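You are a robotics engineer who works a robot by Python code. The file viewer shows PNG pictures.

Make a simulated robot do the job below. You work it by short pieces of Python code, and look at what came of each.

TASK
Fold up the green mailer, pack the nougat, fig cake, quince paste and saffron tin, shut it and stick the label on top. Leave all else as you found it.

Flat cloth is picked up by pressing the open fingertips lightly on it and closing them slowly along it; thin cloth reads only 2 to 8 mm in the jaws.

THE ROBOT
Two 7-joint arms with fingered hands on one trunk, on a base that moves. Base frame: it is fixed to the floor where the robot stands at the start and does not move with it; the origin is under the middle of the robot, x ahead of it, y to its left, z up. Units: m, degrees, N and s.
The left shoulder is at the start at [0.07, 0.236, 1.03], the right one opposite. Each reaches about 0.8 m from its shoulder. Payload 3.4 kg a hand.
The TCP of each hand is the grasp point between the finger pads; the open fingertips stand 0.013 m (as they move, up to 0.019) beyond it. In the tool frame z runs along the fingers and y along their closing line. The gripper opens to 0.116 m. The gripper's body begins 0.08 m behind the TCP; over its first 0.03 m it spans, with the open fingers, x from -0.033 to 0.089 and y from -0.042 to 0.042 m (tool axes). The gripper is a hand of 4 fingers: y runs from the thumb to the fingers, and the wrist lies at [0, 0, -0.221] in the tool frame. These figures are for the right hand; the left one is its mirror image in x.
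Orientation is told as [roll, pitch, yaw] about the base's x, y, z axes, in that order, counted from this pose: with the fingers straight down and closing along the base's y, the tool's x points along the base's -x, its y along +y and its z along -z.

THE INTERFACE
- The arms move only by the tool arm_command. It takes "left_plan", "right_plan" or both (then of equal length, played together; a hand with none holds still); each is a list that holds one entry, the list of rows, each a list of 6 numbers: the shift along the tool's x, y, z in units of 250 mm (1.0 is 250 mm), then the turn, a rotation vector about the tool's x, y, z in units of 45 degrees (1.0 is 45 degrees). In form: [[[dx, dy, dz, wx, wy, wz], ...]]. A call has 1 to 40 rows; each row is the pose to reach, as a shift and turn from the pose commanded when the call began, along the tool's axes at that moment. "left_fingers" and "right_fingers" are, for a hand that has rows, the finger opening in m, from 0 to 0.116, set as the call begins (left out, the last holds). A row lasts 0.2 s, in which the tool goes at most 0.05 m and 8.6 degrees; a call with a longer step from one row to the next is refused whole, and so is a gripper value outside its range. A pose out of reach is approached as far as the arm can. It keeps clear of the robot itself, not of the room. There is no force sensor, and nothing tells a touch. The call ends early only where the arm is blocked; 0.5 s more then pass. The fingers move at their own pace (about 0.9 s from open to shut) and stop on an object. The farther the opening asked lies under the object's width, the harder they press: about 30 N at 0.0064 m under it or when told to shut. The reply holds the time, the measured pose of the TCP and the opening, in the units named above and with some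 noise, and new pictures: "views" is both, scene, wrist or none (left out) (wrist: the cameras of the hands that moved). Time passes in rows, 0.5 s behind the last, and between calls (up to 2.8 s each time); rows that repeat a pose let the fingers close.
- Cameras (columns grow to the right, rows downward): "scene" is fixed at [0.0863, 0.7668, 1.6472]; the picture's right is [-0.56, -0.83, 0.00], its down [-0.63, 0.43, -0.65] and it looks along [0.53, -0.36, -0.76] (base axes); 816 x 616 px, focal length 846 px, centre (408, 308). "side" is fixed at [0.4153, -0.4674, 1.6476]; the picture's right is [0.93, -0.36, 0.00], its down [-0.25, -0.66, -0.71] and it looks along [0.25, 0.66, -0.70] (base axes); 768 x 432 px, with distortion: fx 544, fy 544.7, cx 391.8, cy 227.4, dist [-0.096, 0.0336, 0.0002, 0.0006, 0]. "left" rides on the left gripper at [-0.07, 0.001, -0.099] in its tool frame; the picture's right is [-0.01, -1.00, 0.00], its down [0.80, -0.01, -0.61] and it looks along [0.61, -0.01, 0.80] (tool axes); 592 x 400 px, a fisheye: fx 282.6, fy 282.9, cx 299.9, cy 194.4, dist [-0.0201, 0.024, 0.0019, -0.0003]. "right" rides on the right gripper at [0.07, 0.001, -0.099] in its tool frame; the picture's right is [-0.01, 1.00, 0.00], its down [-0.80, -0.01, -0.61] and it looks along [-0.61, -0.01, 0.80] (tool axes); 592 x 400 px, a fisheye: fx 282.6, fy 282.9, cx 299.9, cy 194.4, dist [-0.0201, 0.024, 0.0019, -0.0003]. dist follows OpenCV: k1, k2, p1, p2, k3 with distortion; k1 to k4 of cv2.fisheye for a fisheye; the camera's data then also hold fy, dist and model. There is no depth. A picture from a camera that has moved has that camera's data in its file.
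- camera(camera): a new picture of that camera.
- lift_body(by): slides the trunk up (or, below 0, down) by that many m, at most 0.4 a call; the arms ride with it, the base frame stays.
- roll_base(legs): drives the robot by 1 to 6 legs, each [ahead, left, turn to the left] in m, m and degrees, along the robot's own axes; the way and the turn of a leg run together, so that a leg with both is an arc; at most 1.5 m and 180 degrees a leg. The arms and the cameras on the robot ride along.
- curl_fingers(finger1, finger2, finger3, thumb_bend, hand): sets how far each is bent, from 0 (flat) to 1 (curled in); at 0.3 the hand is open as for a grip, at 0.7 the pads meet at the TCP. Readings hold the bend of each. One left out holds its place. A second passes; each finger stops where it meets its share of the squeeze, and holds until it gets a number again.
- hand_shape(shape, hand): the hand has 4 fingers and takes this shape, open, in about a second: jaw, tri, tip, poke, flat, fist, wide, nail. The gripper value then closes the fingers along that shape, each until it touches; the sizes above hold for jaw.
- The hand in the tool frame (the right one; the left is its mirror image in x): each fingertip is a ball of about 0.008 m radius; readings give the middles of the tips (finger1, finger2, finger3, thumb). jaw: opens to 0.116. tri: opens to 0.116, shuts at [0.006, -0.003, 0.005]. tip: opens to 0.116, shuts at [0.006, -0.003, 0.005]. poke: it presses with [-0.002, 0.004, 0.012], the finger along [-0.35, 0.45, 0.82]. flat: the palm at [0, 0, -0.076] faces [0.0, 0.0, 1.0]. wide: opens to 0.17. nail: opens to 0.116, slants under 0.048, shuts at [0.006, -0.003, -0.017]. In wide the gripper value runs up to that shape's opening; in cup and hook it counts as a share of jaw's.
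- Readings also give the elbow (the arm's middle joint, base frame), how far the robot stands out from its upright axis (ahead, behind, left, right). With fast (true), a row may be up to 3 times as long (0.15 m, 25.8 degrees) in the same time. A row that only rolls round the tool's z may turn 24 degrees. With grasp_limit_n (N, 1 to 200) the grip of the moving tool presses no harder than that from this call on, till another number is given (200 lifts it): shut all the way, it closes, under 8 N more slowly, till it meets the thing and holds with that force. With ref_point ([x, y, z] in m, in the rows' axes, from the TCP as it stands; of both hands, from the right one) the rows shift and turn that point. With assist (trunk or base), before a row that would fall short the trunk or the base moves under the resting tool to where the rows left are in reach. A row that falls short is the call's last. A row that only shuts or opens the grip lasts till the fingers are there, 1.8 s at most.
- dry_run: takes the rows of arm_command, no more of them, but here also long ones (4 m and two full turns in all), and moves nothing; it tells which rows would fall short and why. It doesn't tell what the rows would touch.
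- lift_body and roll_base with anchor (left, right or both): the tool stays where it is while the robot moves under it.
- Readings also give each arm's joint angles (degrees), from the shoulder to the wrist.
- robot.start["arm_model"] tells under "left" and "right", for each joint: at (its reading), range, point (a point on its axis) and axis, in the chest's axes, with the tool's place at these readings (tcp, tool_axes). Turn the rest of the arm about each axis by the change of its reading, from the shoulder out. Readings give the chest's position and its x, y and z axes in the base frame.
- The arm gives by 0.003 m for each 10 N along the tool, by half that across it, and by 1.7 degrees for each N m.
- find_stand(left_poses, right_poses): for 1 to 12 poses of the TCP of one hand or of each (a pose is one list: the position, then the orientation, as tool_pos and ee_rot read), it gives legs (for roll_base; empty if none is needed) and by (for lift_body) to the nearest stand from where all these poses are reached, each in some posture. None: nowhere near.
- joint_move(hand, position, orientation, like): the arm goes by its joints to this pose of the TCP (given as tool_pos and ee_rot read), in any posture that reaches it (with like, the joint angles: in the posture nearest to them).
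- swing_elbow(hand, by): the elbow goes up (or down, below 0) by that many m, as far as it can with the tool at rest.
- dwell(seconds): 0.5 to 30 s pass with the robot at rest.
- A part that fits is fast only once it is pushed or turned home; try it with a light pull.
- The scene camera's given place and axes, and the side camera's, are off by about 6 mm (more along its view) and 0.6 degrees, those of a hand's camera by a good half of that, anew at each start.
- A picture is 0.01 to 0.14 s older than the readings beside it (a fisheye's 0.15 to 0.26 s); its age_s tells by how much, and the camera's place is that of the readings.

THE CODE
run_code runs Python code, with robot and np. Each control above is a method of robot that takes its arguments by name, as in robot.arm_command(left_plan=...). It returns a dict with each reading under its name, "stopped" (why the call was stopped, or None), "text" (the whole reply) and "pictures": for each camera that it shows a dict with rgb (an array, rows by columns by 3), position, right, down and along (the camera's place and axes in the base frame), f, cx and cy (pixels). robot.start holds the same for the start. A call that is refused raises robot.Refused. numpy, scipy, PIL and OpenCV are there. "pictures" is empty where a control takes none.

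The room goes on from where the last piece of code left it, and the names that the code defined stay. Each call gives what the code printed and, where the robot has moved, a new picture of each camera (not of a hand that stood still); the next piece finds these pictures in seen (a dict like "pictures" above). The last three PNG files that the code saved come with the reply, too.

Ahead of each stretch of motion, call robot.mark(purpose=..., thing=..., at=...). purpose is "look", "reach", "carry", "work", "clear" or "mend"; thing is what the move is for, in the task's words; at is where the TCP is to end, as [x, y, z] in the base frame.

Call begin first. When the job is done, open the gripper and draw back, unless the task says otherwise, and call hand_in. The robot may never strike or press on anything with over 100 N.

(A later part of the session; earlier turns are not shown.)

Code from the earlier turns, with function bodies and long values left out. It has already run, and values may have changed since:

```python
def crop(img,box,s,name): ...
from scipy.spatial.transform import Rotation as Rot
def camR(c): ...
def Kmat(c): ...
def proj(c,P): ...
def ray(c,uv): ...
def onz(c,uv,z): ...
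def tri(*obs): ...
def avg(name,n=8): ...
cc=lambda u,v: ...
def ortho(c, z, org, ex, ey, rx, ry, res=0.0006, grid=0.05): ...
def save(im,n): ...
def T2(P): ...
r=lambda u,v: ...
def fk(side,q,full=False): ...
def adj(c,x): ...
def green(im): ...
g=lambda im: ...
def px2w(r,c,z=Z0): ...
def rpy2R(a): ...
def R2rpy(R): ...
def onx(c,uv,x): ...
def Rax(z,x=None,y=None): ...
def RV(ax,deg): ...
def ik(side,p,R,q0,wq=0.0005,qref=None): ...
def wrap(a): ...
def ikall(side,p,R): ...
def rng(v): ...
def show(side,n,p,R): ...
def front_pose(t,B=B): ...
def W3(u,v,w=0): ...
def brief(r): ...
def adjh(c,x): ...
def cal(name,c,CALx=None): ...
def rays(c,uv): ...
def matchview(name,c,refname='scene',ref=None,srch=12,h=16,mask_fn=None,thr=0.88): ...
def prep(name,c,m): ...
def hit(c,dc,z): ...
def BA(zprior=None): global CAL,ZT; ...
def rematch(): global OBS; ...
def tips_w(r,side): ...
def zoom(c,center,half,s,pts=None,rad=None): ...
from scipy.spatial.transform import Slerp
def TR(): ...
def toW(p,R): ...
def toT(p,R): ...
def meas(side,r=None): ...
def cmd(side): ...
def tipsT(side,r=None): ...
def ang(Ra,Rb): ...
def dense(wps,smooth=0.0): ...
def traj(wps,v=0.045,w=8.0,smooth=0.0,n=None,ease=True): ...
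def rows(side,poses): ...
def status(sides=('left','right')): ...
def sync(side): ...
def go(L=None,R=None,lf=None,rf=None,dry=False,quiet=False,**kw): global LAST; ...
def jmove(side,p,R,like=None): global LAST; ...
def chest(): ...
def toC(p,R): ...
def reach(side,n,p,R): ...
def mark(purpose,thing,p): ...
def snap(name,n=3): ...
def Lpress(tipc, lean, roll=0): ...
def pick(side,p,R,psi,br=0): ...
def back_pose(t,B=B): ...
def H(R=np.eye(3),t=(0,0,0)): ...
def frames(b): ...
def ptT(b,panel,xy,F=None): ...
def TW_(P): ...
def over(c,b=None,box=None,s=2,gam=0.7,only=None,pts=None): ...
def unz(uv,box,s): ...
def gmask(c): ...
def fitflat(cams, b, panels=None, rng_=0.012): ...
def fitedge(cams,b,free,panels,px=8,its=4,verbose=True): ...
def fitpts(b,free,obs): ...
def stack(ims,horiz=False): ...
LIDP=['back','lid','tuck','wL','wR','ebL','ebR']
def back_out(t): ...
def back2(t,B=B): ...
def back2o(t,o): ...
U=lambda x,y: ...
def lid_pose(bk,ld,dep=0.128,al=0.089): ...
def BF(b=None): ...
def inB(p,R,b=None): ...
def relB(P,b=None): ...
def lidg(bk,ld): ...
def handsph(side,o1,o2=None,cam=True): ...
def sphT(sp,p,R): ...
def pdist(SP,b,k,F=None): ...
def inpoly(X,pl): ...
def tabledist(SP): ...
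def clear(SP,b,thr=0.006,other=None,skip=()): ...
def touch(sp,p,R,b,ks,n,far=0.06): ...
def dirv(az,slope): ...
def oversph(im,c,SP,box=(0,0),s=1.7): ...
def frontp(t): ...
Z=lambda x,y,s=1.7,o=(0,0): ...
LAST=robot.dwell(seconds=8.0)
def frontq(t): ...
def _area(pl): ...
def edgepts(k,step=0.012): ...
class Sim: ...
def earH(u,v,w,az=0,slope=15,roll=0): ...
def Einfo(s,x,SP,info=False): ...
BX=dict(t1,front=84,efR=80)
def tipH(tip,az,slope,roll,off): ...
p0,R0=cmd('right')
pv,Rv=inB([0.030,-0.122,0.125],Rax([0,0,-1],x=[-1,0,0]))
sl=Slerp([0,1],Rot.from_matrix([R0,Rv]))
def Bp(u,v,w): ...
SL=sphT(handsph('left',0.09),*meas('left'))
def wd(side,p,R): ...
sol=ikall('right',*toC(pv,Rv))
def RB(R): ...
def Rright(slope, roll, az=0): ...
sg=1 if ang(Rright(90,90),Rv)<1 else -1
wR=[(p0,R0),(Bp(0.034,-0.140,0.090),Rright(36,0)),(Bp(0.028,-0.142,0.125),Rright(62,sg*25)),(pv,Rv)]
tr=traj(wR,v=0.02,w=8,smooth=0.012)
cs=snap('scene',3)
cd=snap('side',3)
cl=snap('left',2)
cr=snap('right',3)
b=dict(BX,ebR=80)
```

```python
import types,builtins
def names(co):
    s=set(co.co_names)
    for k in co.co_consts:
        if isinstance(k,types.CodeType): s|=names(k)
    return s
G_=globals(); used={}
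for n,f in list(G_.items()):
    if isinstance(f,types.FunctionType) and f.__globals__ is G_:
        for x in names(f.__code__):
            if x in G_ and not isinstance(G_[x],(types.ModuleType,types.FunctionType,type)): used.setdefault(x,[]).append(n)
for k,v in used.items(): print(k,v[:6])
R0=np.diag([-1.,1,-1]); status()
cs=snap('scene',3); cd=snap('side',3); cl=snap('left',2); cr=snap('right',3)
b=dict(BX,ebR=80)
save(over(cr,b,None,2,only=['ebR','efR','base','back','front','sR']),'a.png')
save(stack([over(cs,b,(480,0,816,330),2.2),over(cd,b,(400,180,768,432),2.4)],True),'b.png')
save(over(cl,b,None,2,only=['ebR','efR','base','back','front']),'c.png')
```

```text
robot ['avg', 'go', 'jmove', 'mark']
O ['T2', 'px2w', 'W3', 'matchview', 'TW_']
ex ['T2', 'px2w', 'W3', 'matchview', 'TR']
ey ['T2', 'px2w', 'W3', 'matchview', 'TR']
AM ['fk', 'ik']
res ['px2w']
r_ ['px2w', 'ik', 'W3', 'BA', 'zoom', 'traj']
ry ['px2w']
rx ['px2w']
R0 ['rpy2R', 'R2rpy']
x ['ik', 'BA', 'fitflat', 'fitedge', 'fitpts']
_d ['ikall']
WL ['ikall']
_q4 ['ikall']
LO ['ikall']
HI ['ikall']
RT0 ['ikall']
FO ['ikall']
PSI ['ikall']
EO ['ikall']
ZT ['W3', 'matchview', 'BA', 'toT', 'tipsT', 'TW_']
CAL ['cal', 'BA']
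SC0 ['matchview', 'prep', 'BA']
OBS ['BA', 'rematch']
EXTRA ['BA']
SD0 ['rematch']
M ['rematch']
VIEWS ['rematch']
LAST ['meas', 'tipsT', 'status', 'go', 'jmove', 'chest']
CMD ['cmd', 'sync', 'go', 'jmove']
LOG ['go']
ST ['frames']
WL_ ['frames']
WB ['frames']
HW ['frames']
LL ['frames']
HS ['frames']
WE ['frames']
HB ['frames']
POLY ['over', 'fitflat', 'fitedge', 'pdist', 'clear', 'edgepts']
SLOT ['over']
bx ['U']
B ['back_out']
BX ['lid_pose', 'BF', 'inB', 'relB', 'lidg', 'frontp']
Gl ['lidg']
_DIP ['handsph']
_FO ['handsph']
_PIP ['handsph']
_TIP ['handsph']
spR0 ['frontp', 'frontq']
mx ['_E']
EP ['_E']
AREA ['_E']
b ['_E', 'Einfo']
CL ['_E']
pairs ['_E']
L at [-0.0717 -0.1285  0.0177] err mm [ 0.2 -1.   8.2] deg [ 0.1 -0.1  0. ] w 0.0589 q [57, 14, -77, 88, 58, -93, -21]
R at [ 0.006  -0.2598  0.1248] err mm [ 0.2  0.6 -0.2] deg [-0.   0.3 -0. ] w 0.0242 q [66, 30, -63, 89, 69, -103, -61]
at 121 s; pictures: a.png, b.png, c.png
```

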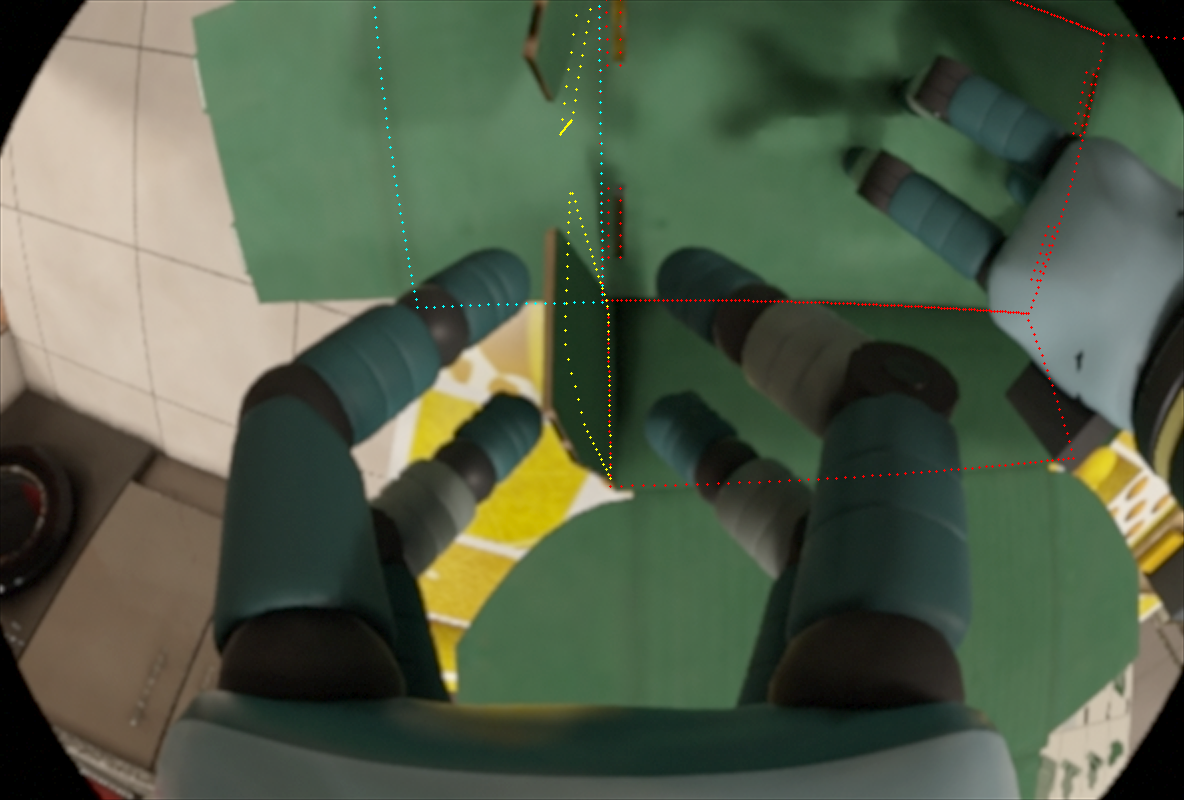

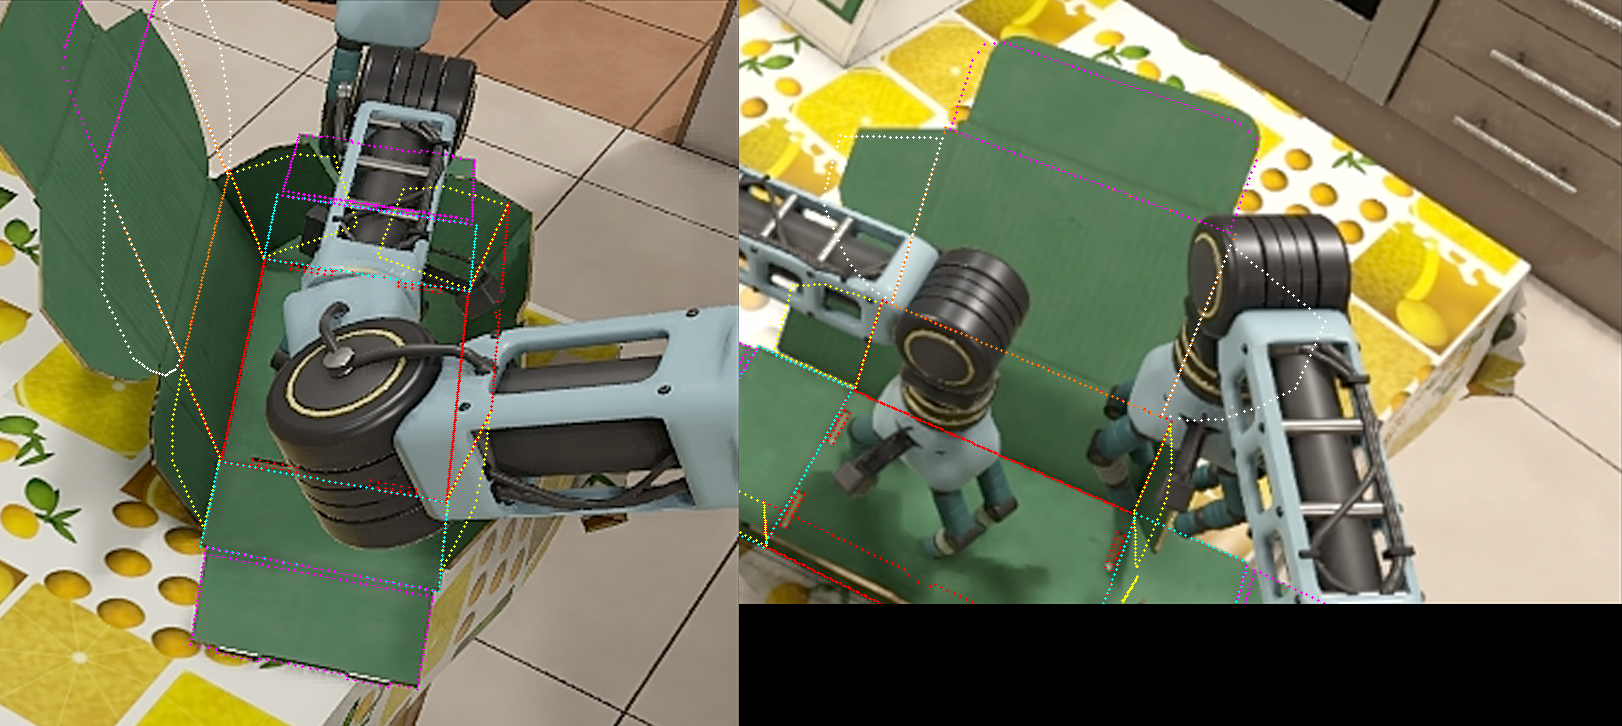

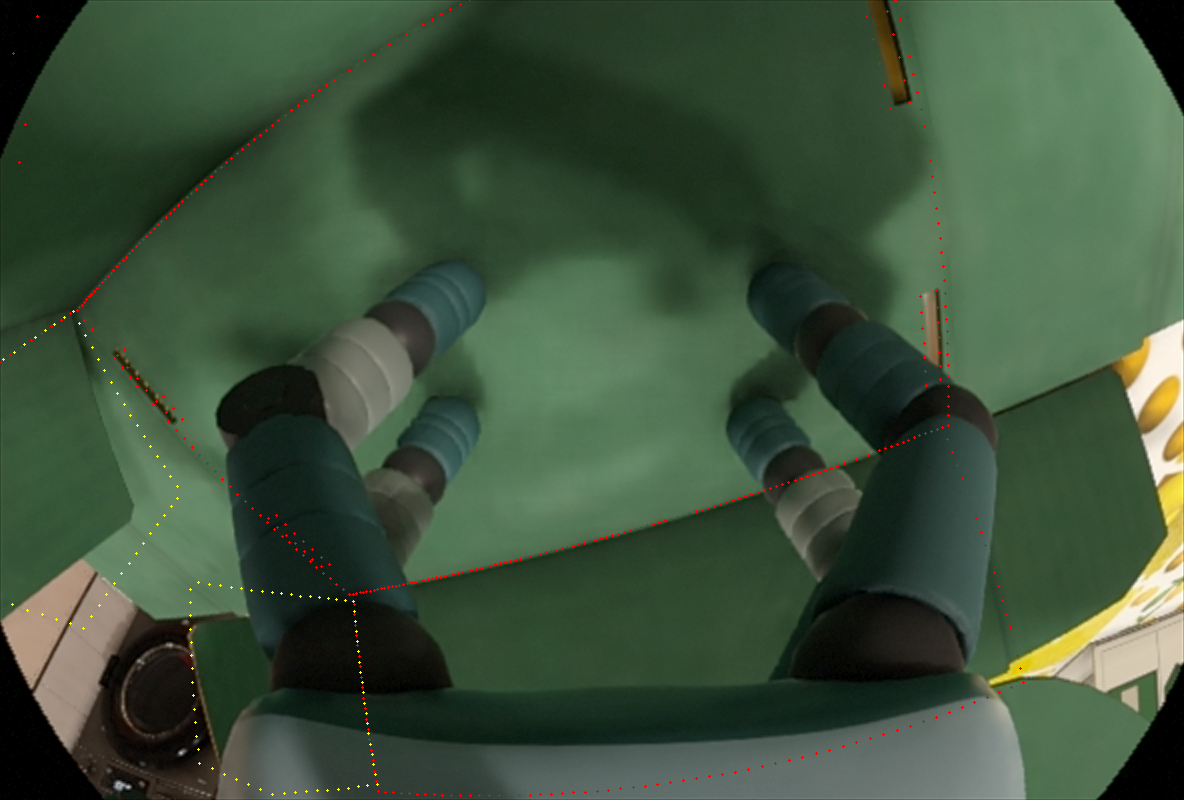

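```python
u2=lambda x,y:np.array(unz((x,y),(0,0),2))
obs=[(cr,'ebR',(0.005,-0.072),u2(552,229)),(cr,'ebR',(0.065,-0.073),u2(549,412)),(cr,'efR',(-0.005,-0.072),u2(551,99)),(cr,'efR',(-0.065,-0.073),u2(530,48)),(cl,'efR',(-0.005,-0.072),u2(133,513)),(cl,'ebR',(0.005,-0.072),u2(192,622))]
b=fitpts(dict(BX,ebR=75,back=54,front=72),['front','back','efR','ebR'],obs)
b=fitedge([cs,cd,cr],b,['back','lid','tuck','wL','wR'],LIDP)
save(over(cr,b,None,2,only=['ebR','efR','base','back','front','sR']),'a.png')
save(stack([over(cs,b,(440,0,816,330),2.2),over(cd,b,(400,180,768,432),2.4)],True),'b.png')
```

```text
{'front': 67.7, 'back': 51.7, 'efR': 75.7, 'ebR': 75.5} res [ 0.5  0.1 -0.6 -1.3  0.7  3.3 -0.5  0.3 -0.7  4.8  1.   2.8]
{'back': 53.2, 'lid': -3.5, 'tuck': 1.6, 'wL': 1.7, 'wR': -0.4} n 178 mad px 0.48
at 121 s; pictures: a.png, b.png
```

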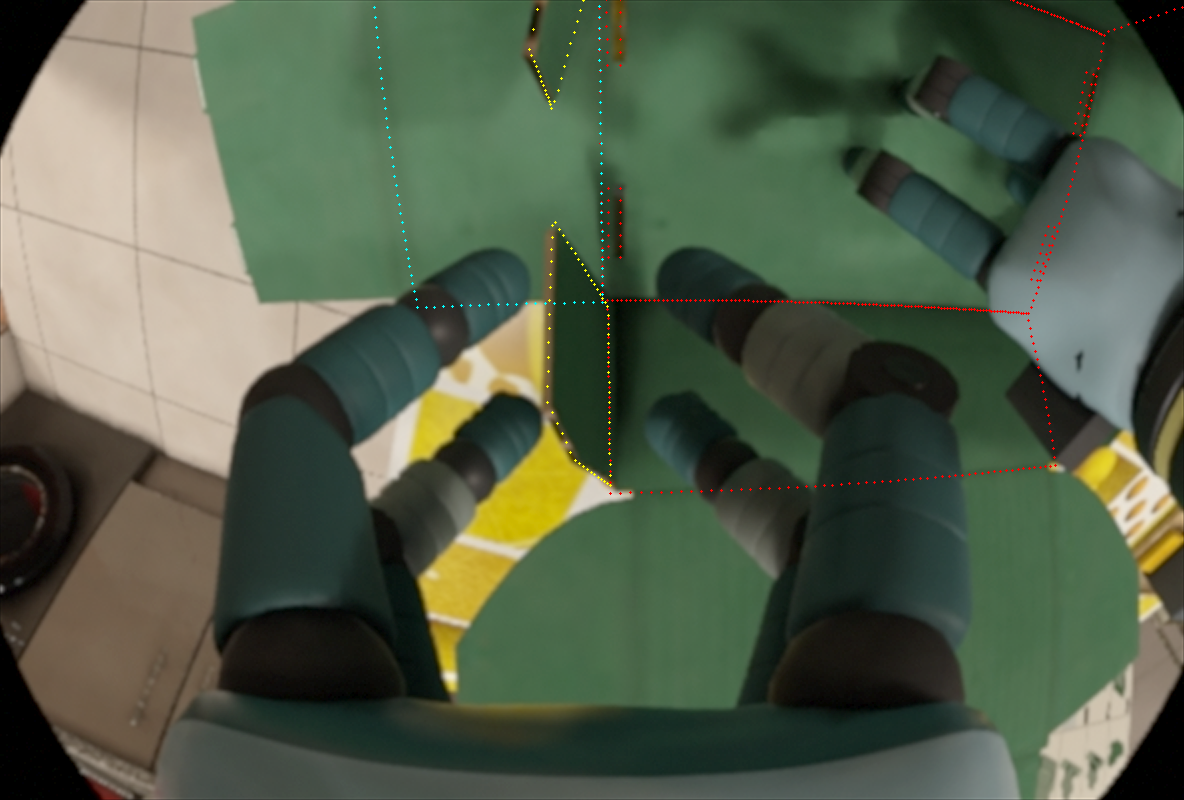

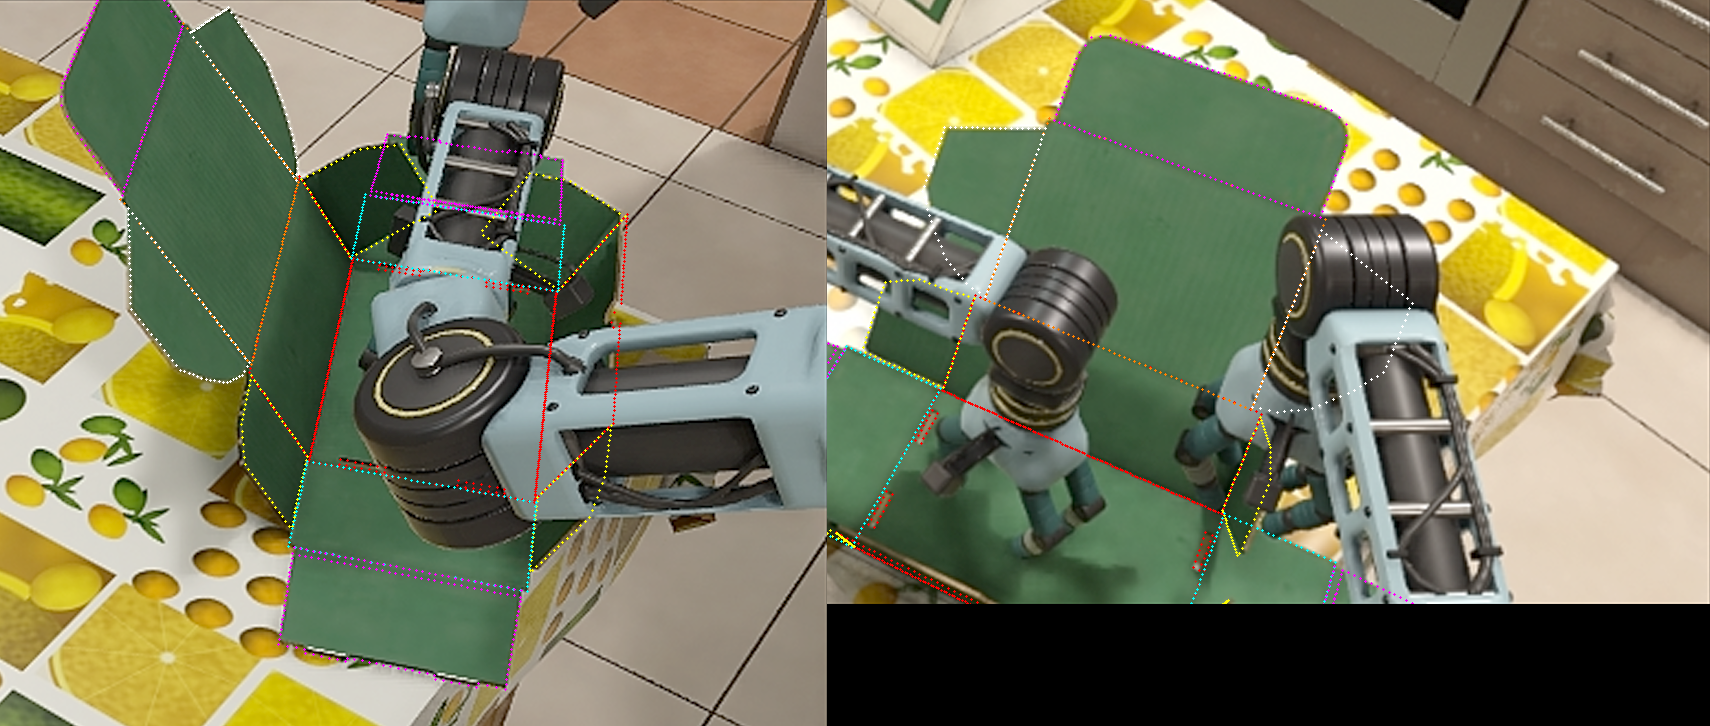

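```python
BX.update({k:b[k] for k in('front','back','lid','tuck','wL','wR','efR','ebR')})
print([k for k in LAST.keys()]); print(LAST.get('right_finger bends'), [ (k,LAST[k]) for k in LAST if 'bend' in k])
PB=(0.045,-0.0625)
def pinchpose(bb):
    q=ptT(bb,'ebR',PB)[0]; return q+RB(np.eye(3))@np.array([-0.019,0,0.0045]),Rv
pp=pinchpose(BX); print(relB(pp[0]))
pa=(pp[0]+[0,0,0.035],Rv)
tr=traj([cmd('right'),pa,pp],v=0.015,smooth=0.006)
for p,R in tr: print((relB(p)*1000).round(), clear(sphT(handsph('right',0.05),p,R),BX,0.008,SL))
mark('reach','green mailer (back right ear)',pp[0])
go(R=tr,rf=0.05)
mark('work','green mailer (back right ear)',pp[0])
LAST=robot.curl_fingers(finger2=0.76,finger3=0.76,hand='right'); print(LAST['text'][-1500:])
print((np.array([relB(t) for t in tipsT('right')])*1000).round(1))
```

```text
['stopped', 'text', 'clock', 'left_tool_pos', 'left_ee_rot', 'left_gripper_width', 'left_shape', 'left_bend', 'left_fingertips', 'left_joint angles', 'left_elbow', 'right_tool_pos', 'right_ee_rot', 'right_gripper_width', 'right_shape', 'right_bend', 'right_fingertips', 'right_joint angles', 'right_elbow', "right joints allow a turn about the tool's z of", 'trunk travel left (down, up)', 'robot x, y, heading', 'stands out', 'chest position', 'chest axes', 'pictures']
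None [('left_bend', [0.52, 0.48, 0.49, 0.5]), ('right_bend', [0.61, 0.62, 0.62, 0.61])]
[ 0.036  -0.1306  0.0778]
[  32. -125.  120.] {}
[  36. -130.  109.] {}
[  36. -131.   97.] {}
[  36. -131.   84.] {}
[  36. -131.   78.] {}
L at [-0.0716 -0.1289  0.0179] err mm [ 0.2 -1.4  8.4] deg [-0.1 -0.1 -0.2] w 0.0608 q [57, 14, -77, 89, 58, -93, -21]
R at [ 0.014  -0.2653  0.078 ] err mm [-0.6  0.8  0.2] deg [-0.1 -0.1 -0.1] w 0.0498 q [62, 30, -66, 85, 65, -97, -64]
clock: 124.5
left_tool_pos: [0.7256, -0.0769, 0.7679]
left_ee_rot: [-0.2, 0.3, -163.7]
left_gripper_width: 0.0612
left_shape: wide
left_bend: [0.48, 0.5, 0.49, 0.49]
left_fingertips: [[-0.0194, 0.0402, 0.0047], [0.0186, 0.037, 0.0044], [0.0186, -0.0384, 0.0056], [-0.0187, -0.039, 0.0054]]
left_joint angles: [57.5, 13.7, -76.9, 88.4, 58.1, -93.1, -20.8]
left_elbow: [0.5193, 0.1504, 0.9891]
right_tool_pos: [0.8485, -0.18, 0.8288]
right_ee_rot: [-0.1, -0.2, 40.0]
right_gripper_width: 0.0506
right_shape: fingers
right_bend: [0.53, 0.71, 0.71, 0.53]
right_fingertips: [[0.019, 0.033, 0.005], [-0.0192, 0.007, 0.0017], [-0.0192, -0.0072, 0.003], [0.0191, -0.0331, 0.0054]]
right_joint angles: [62.6, 29.5, -65.4, 85.0, 65.1, -97.2, -64.1]
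right_elbow: [0.7001, -0.4456, 1.0265]
trunk travel left (down, up): [-0.637, 0.303]
robot x, y, heading: [0.3127, -0.199, 17.4]
stands out: [0.569, 0.263, 0.337, 0.425]
chest position: [0.3136, -0.202, 1.128]
chest axes: [[0.9549, 0.2969, -0.0011], [-0.2969, 0.9549, 0.0011], [0.0014, -0.0007, 1.0]]
[[  16.7  -96.8   73.4]
 [  54.8 -122.9   76.9]
 [  54.8 -137.1   75.6]
 [  16.4 -162.9   73.1]]
at 124 s; pictures: scene, right, side
```

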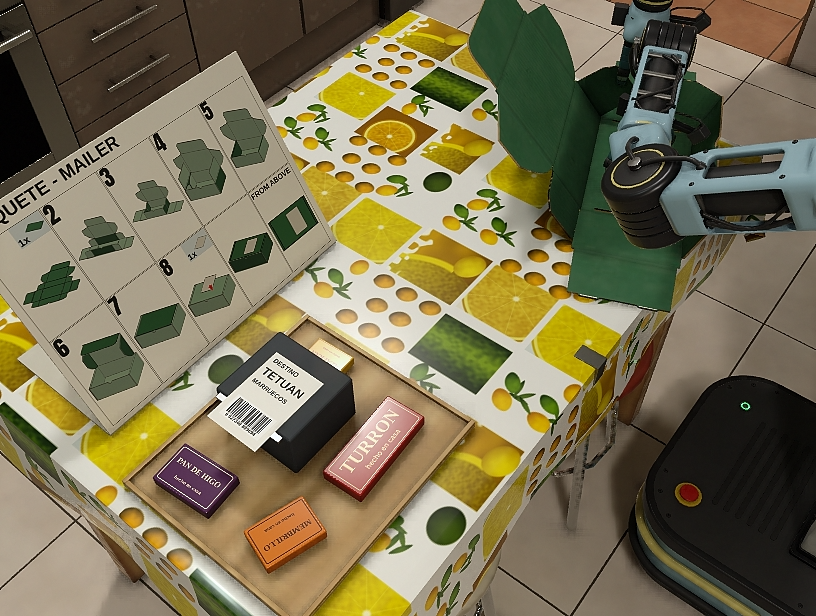

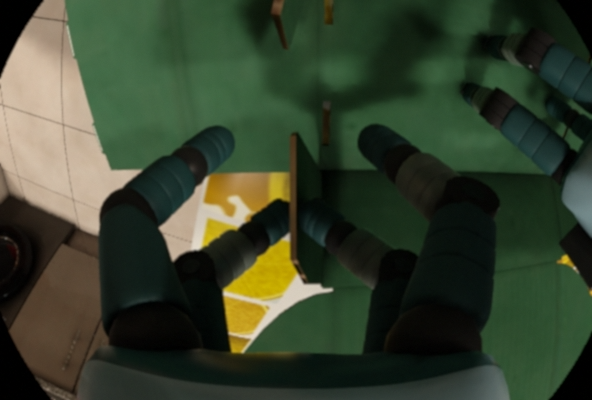

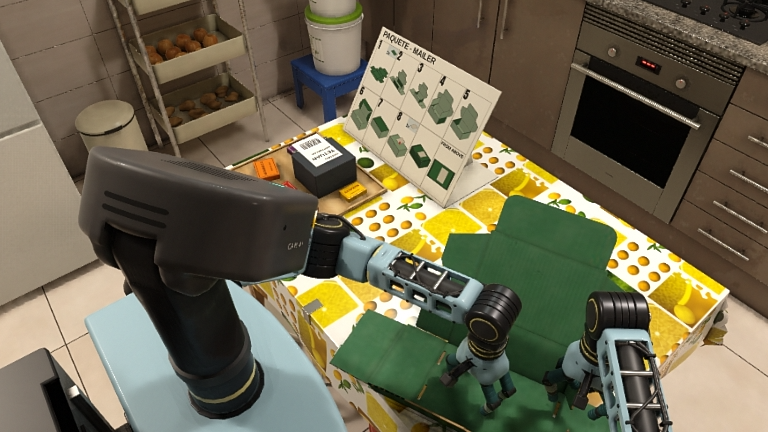

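```python
tp=tipsT('right'); q=(tp[1]+tp[2])/2; F=frames(BX); loc=(np.linalg.inv(F['ebR'])@np.r_[q,1])[:3]; print(loc.round(4))
off=cmd('right')[0]-q
wps=[(ptT(dict(BX,back=a),'ebR',loc)[0]+off,Rv) for a in np.linspace(BX['back'],86,12)]
tr=traj(wps,v=0.008); print(len(tr),relB(tr[-1][0]))
mark('work','green mailer (back wall)',tr[-1][0])
go(R=tr)
print((np.array([relB(t) for t in tipsT('right')])*1000).round(1))
cs=snap('scene',3); cd=snap('side',3); cl=snap('left',2); cr=snap('right',3)
b=fitedge([cs,cd,cr],dict(BX,back=86,lid=-1),['back','lid','tuck','wL','wR'],LIDP,px=14)
save(over(cr,b,None,2,only=['ebR','efR','base','back','front','sR']),'a.png')
save(stack([over(cs,b,(440,0,816,330),2.2),over(cd,b,(400,180,768,432),2.4)],True),'b.png')
```

```text
[ 0.0473 -0.0642  0.0011]
7 [-0.0013 -0.1306  0.054 ]
L at [-0.0713 -0.1291  0.0175] err mm [ 0.6 -1.6  8. ] deg [-0.3 -0.1 -0.1] w 0.0603 q [57, 14, -77, 89, 58, -93, -21]
R at [-0.0201 -0.2792  0.0554] err mm [-0.2  1.   1.4] deg [-0.  -0.2 -0.1] w 0.0506 q [57, 36, -66, 95, 64, -95, -61]
[[ -20.   -96.6   50.3]
 [  18.1 -122.7   53.8]
 [  18.1 -136.9   52.5]
 [ -20.3 -162.7   50. ]]
{'back': 85.4, 'lid': -1.8, 'tuck': 1.7, 'wL': -0.1, 'wR': -0.4} n 39 mad px 0.23
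at 126 s; pictures: scene, right, side, a.png, b.png
```

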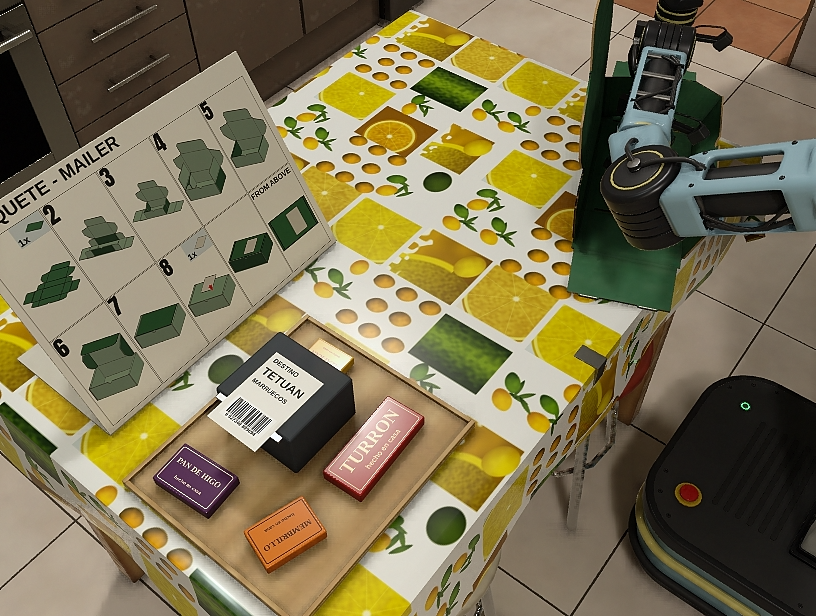

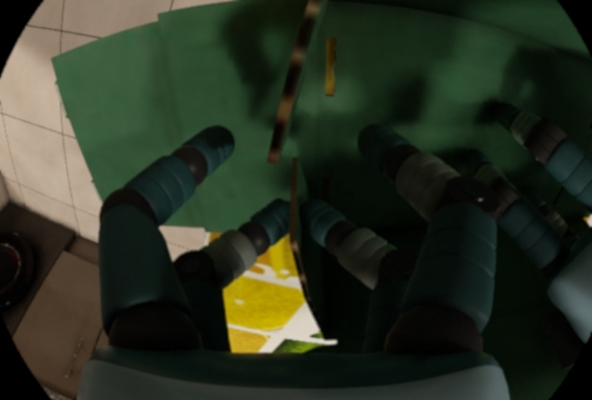

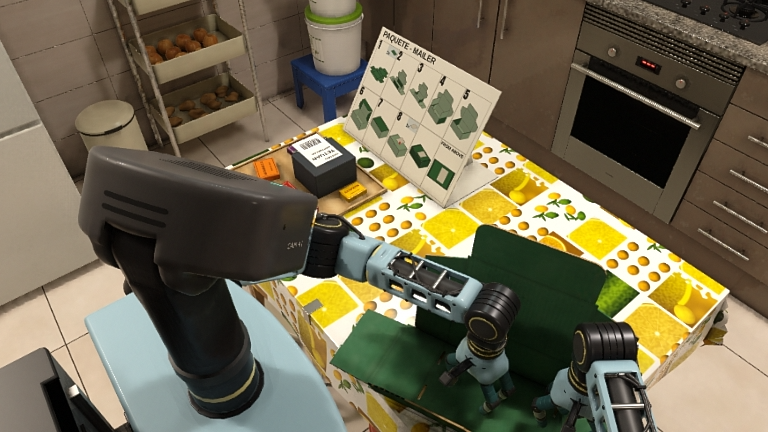

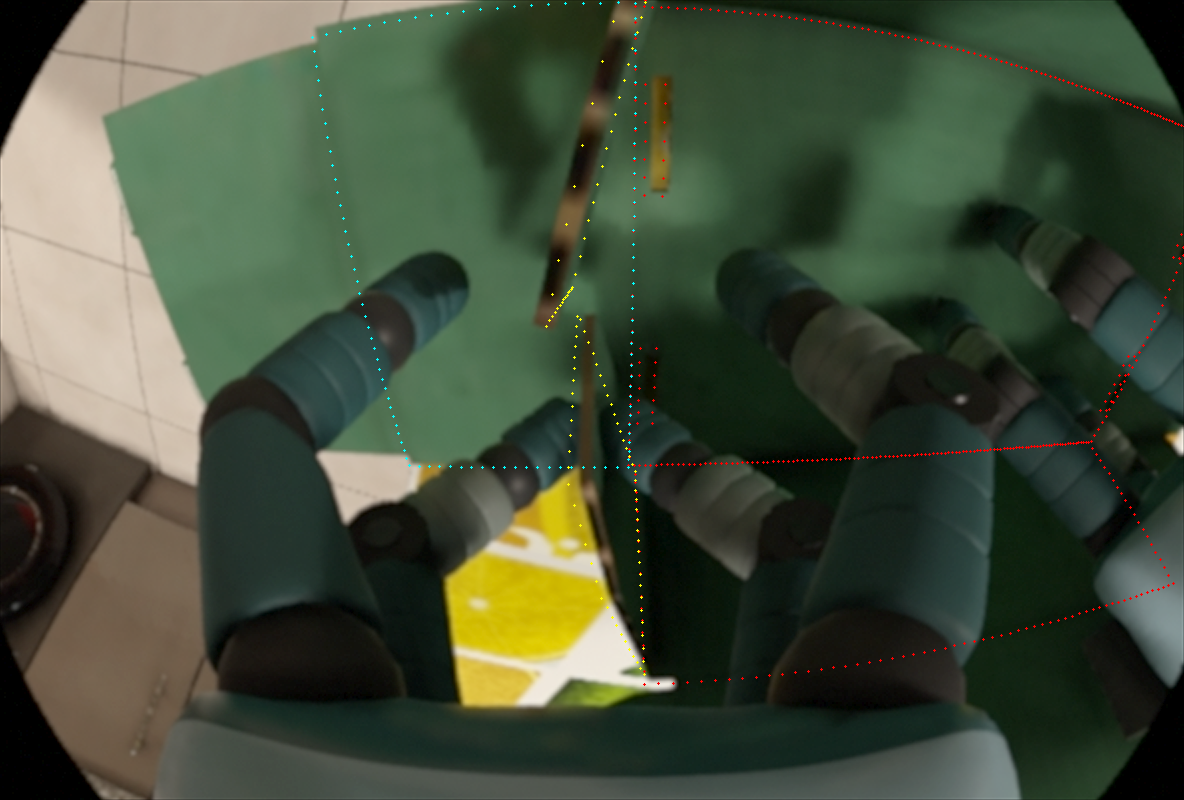

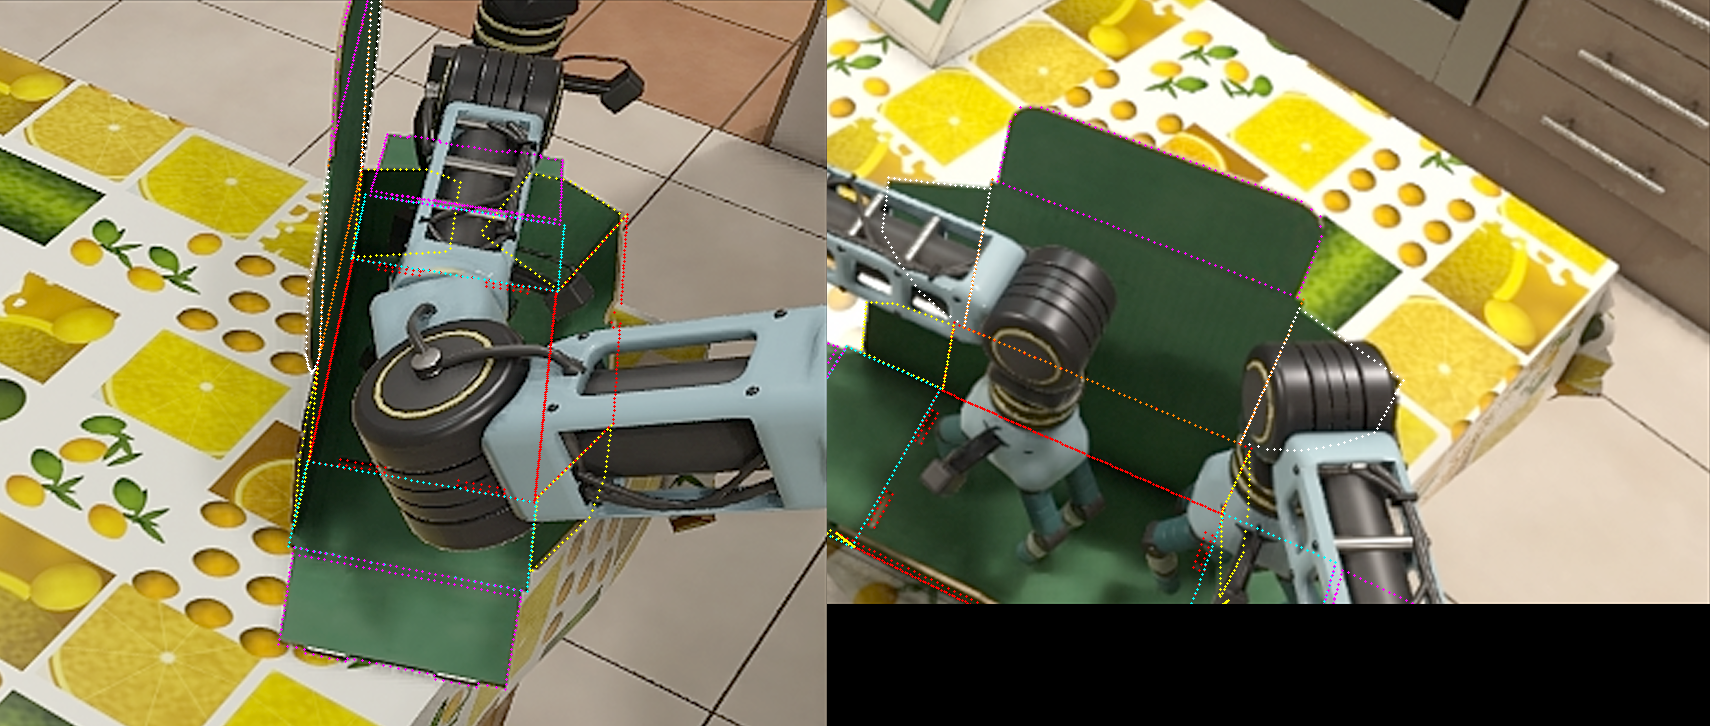

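```python
BX.update({k:b[k] for k in('back','lid','tuck','wL','wR')})
RLv=RB(Rax([0,0,-1],x=[1,0,0])); pl0,Rl0=cmd('left'); spL=handsph('left',0.06)
eu=RB(np.eye(3))[:,0]
pe=touch(spL,Bp(-0.11,-0.003,0.068),RLv,dict(BX,front=87),['front'],eu); print(relB(pe))
wL=[(pl0,Rl0),(Bp(-0.005,0.025,0.085),Slerp([0,1],Rot.from_matrix([Rl0,RLv]))(0.4).as_matrix()),(Bp(-0.06,0.012,0.112),RLv),(Bp(-0.138,-0.003,0.112),RLv),(Bp(-0.146,-0.003,0.068),RLv)]
t1=traj(wL,v=0.035,smooth=0.012); t2=traj([wL[-1],(pe,RLv)],v=0.008)
SR=sphT(handsph('right',0.05),*meas('right'))
for p,R in t1+t2: print((relB(p)*1000).round(), round(wd('left',p,R),3), clear(sphT(spL,p,R),BX,0.008,SR))
go(L=t1+t2,dry=True)
```

```text
[-0.109 -0.003  0.068]
[ 6. 29. 25.] 0.453 {}
[ 0. 27. 56.] 0.443 {}
[-10.  24.  86.] 0.435 {}
[-37.  17. 101.] 0.425 {}
[-67.  11. 111.] 0.417 {}
[-98.   5. 112.] 0.411 {}
[-129.   -1.  110.] 0.408 {}
[-143.   -3.   84.] 0.411 {'front': (7.2, 0)}
[-146.   -3.   68.] 0.413 {}
[-142.   -3.   68.] 0.414 {'front': (6.5, 35)}
[-135.   -3.   68.] 0.416 {'front': (-0.7, 35)}
[-127.   -3.   68.] 0.418 {'front': (-7.6, 35)}
[-120.   -3.   68.] 0.419 {'front': (-8.3, 32)}
[-113.   -3.   68.] 0.421 {'front': (-1.4, 32)}
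[-109.   -3.   68.] 0.423 {'front': (2.0, 32)}
every row is in reach
left fingertips at the last pose, as now bent (base frame): [[0.666, -0.218, 0.813], [0.695, -0.192, 0.813], [0.646, -0.135, 0.813], [0.618, -0.159, 0.814]]
at 126 s; pictures: scene, side
```

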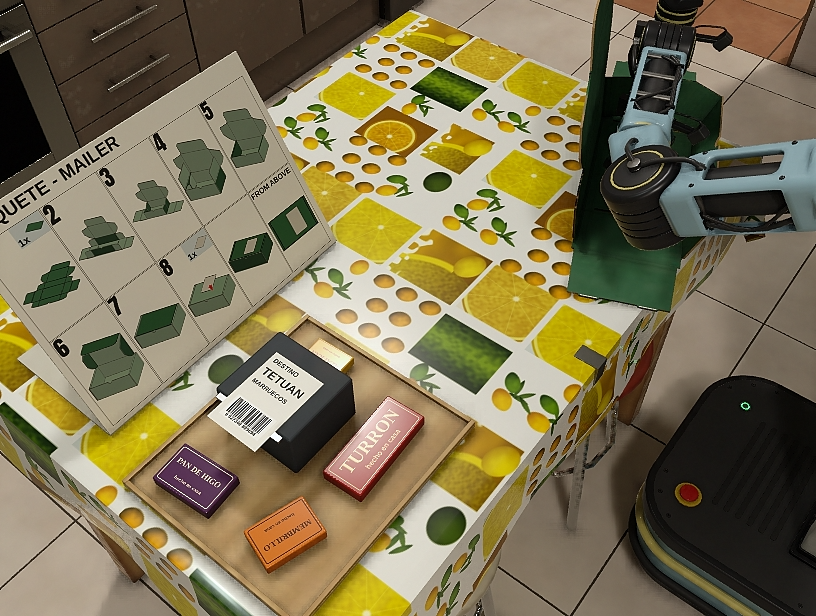

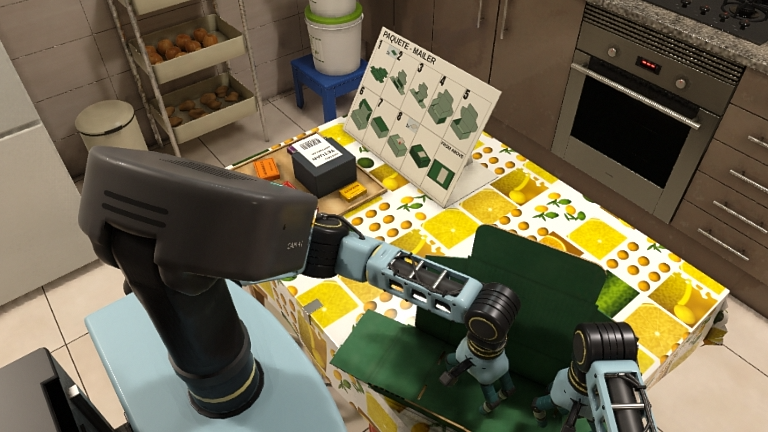

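```python
wL[3]=(Bp(-0.146,-0.003,0.114),RLv); wL[4]=(Bp(-0.148,-0.003,0.068),RLv)
t1=traj(wL,v=0.032,smooth=0.010); t2=traj([wL[-1],(pe,RLv)],v=0.008)
mark('work','green mailer (front wall)',pe)
go(L=t1+t2)
print((np.array([relB(t) for t in tipsT('right')])*1000).round(1))
cs=snap('scene',3); cd=snap('side',3); cl=snap('left',2); cr=snap('right',3)
b=dict(BX,front=87)
save(over(cr,b,None,2,only=['ebR','efR','base','back','front','sR']),'a.png')
save(stack([over(cs,b,(480,0,816,330),2.2),over(cd,b,(330,180,730,432),2.4)],True),'b.png')
save(over(cl,b,None,2,only=['ebR','efR','base','back','front','efL']),'c.png')
```

```text
L at [-0.1699 -0.2031  0.0698] err mm [-2.1 -0.3  1.8] deg [-0.   0.1  0.1] w 0.0607 q [68, 4, -87, 99, 69, -94, 27]
R at [-0.02   -0.2798  0.0544] err mm [-0.1  0.3  0.4] deg [-0.  -0.2 -0.1] w 0.0506 q [57, 36, -66, 95, 64, -95, -61]
[[ -20.2  -97.2   49.3]
 [  17.9 -123.3   52.8]
 [  17.9 -137.5   51.5]
 [ -20.4 -163.3   49. ]]
at 130 s; pictures: scene, left, side, a.png, b.png, c.png
```

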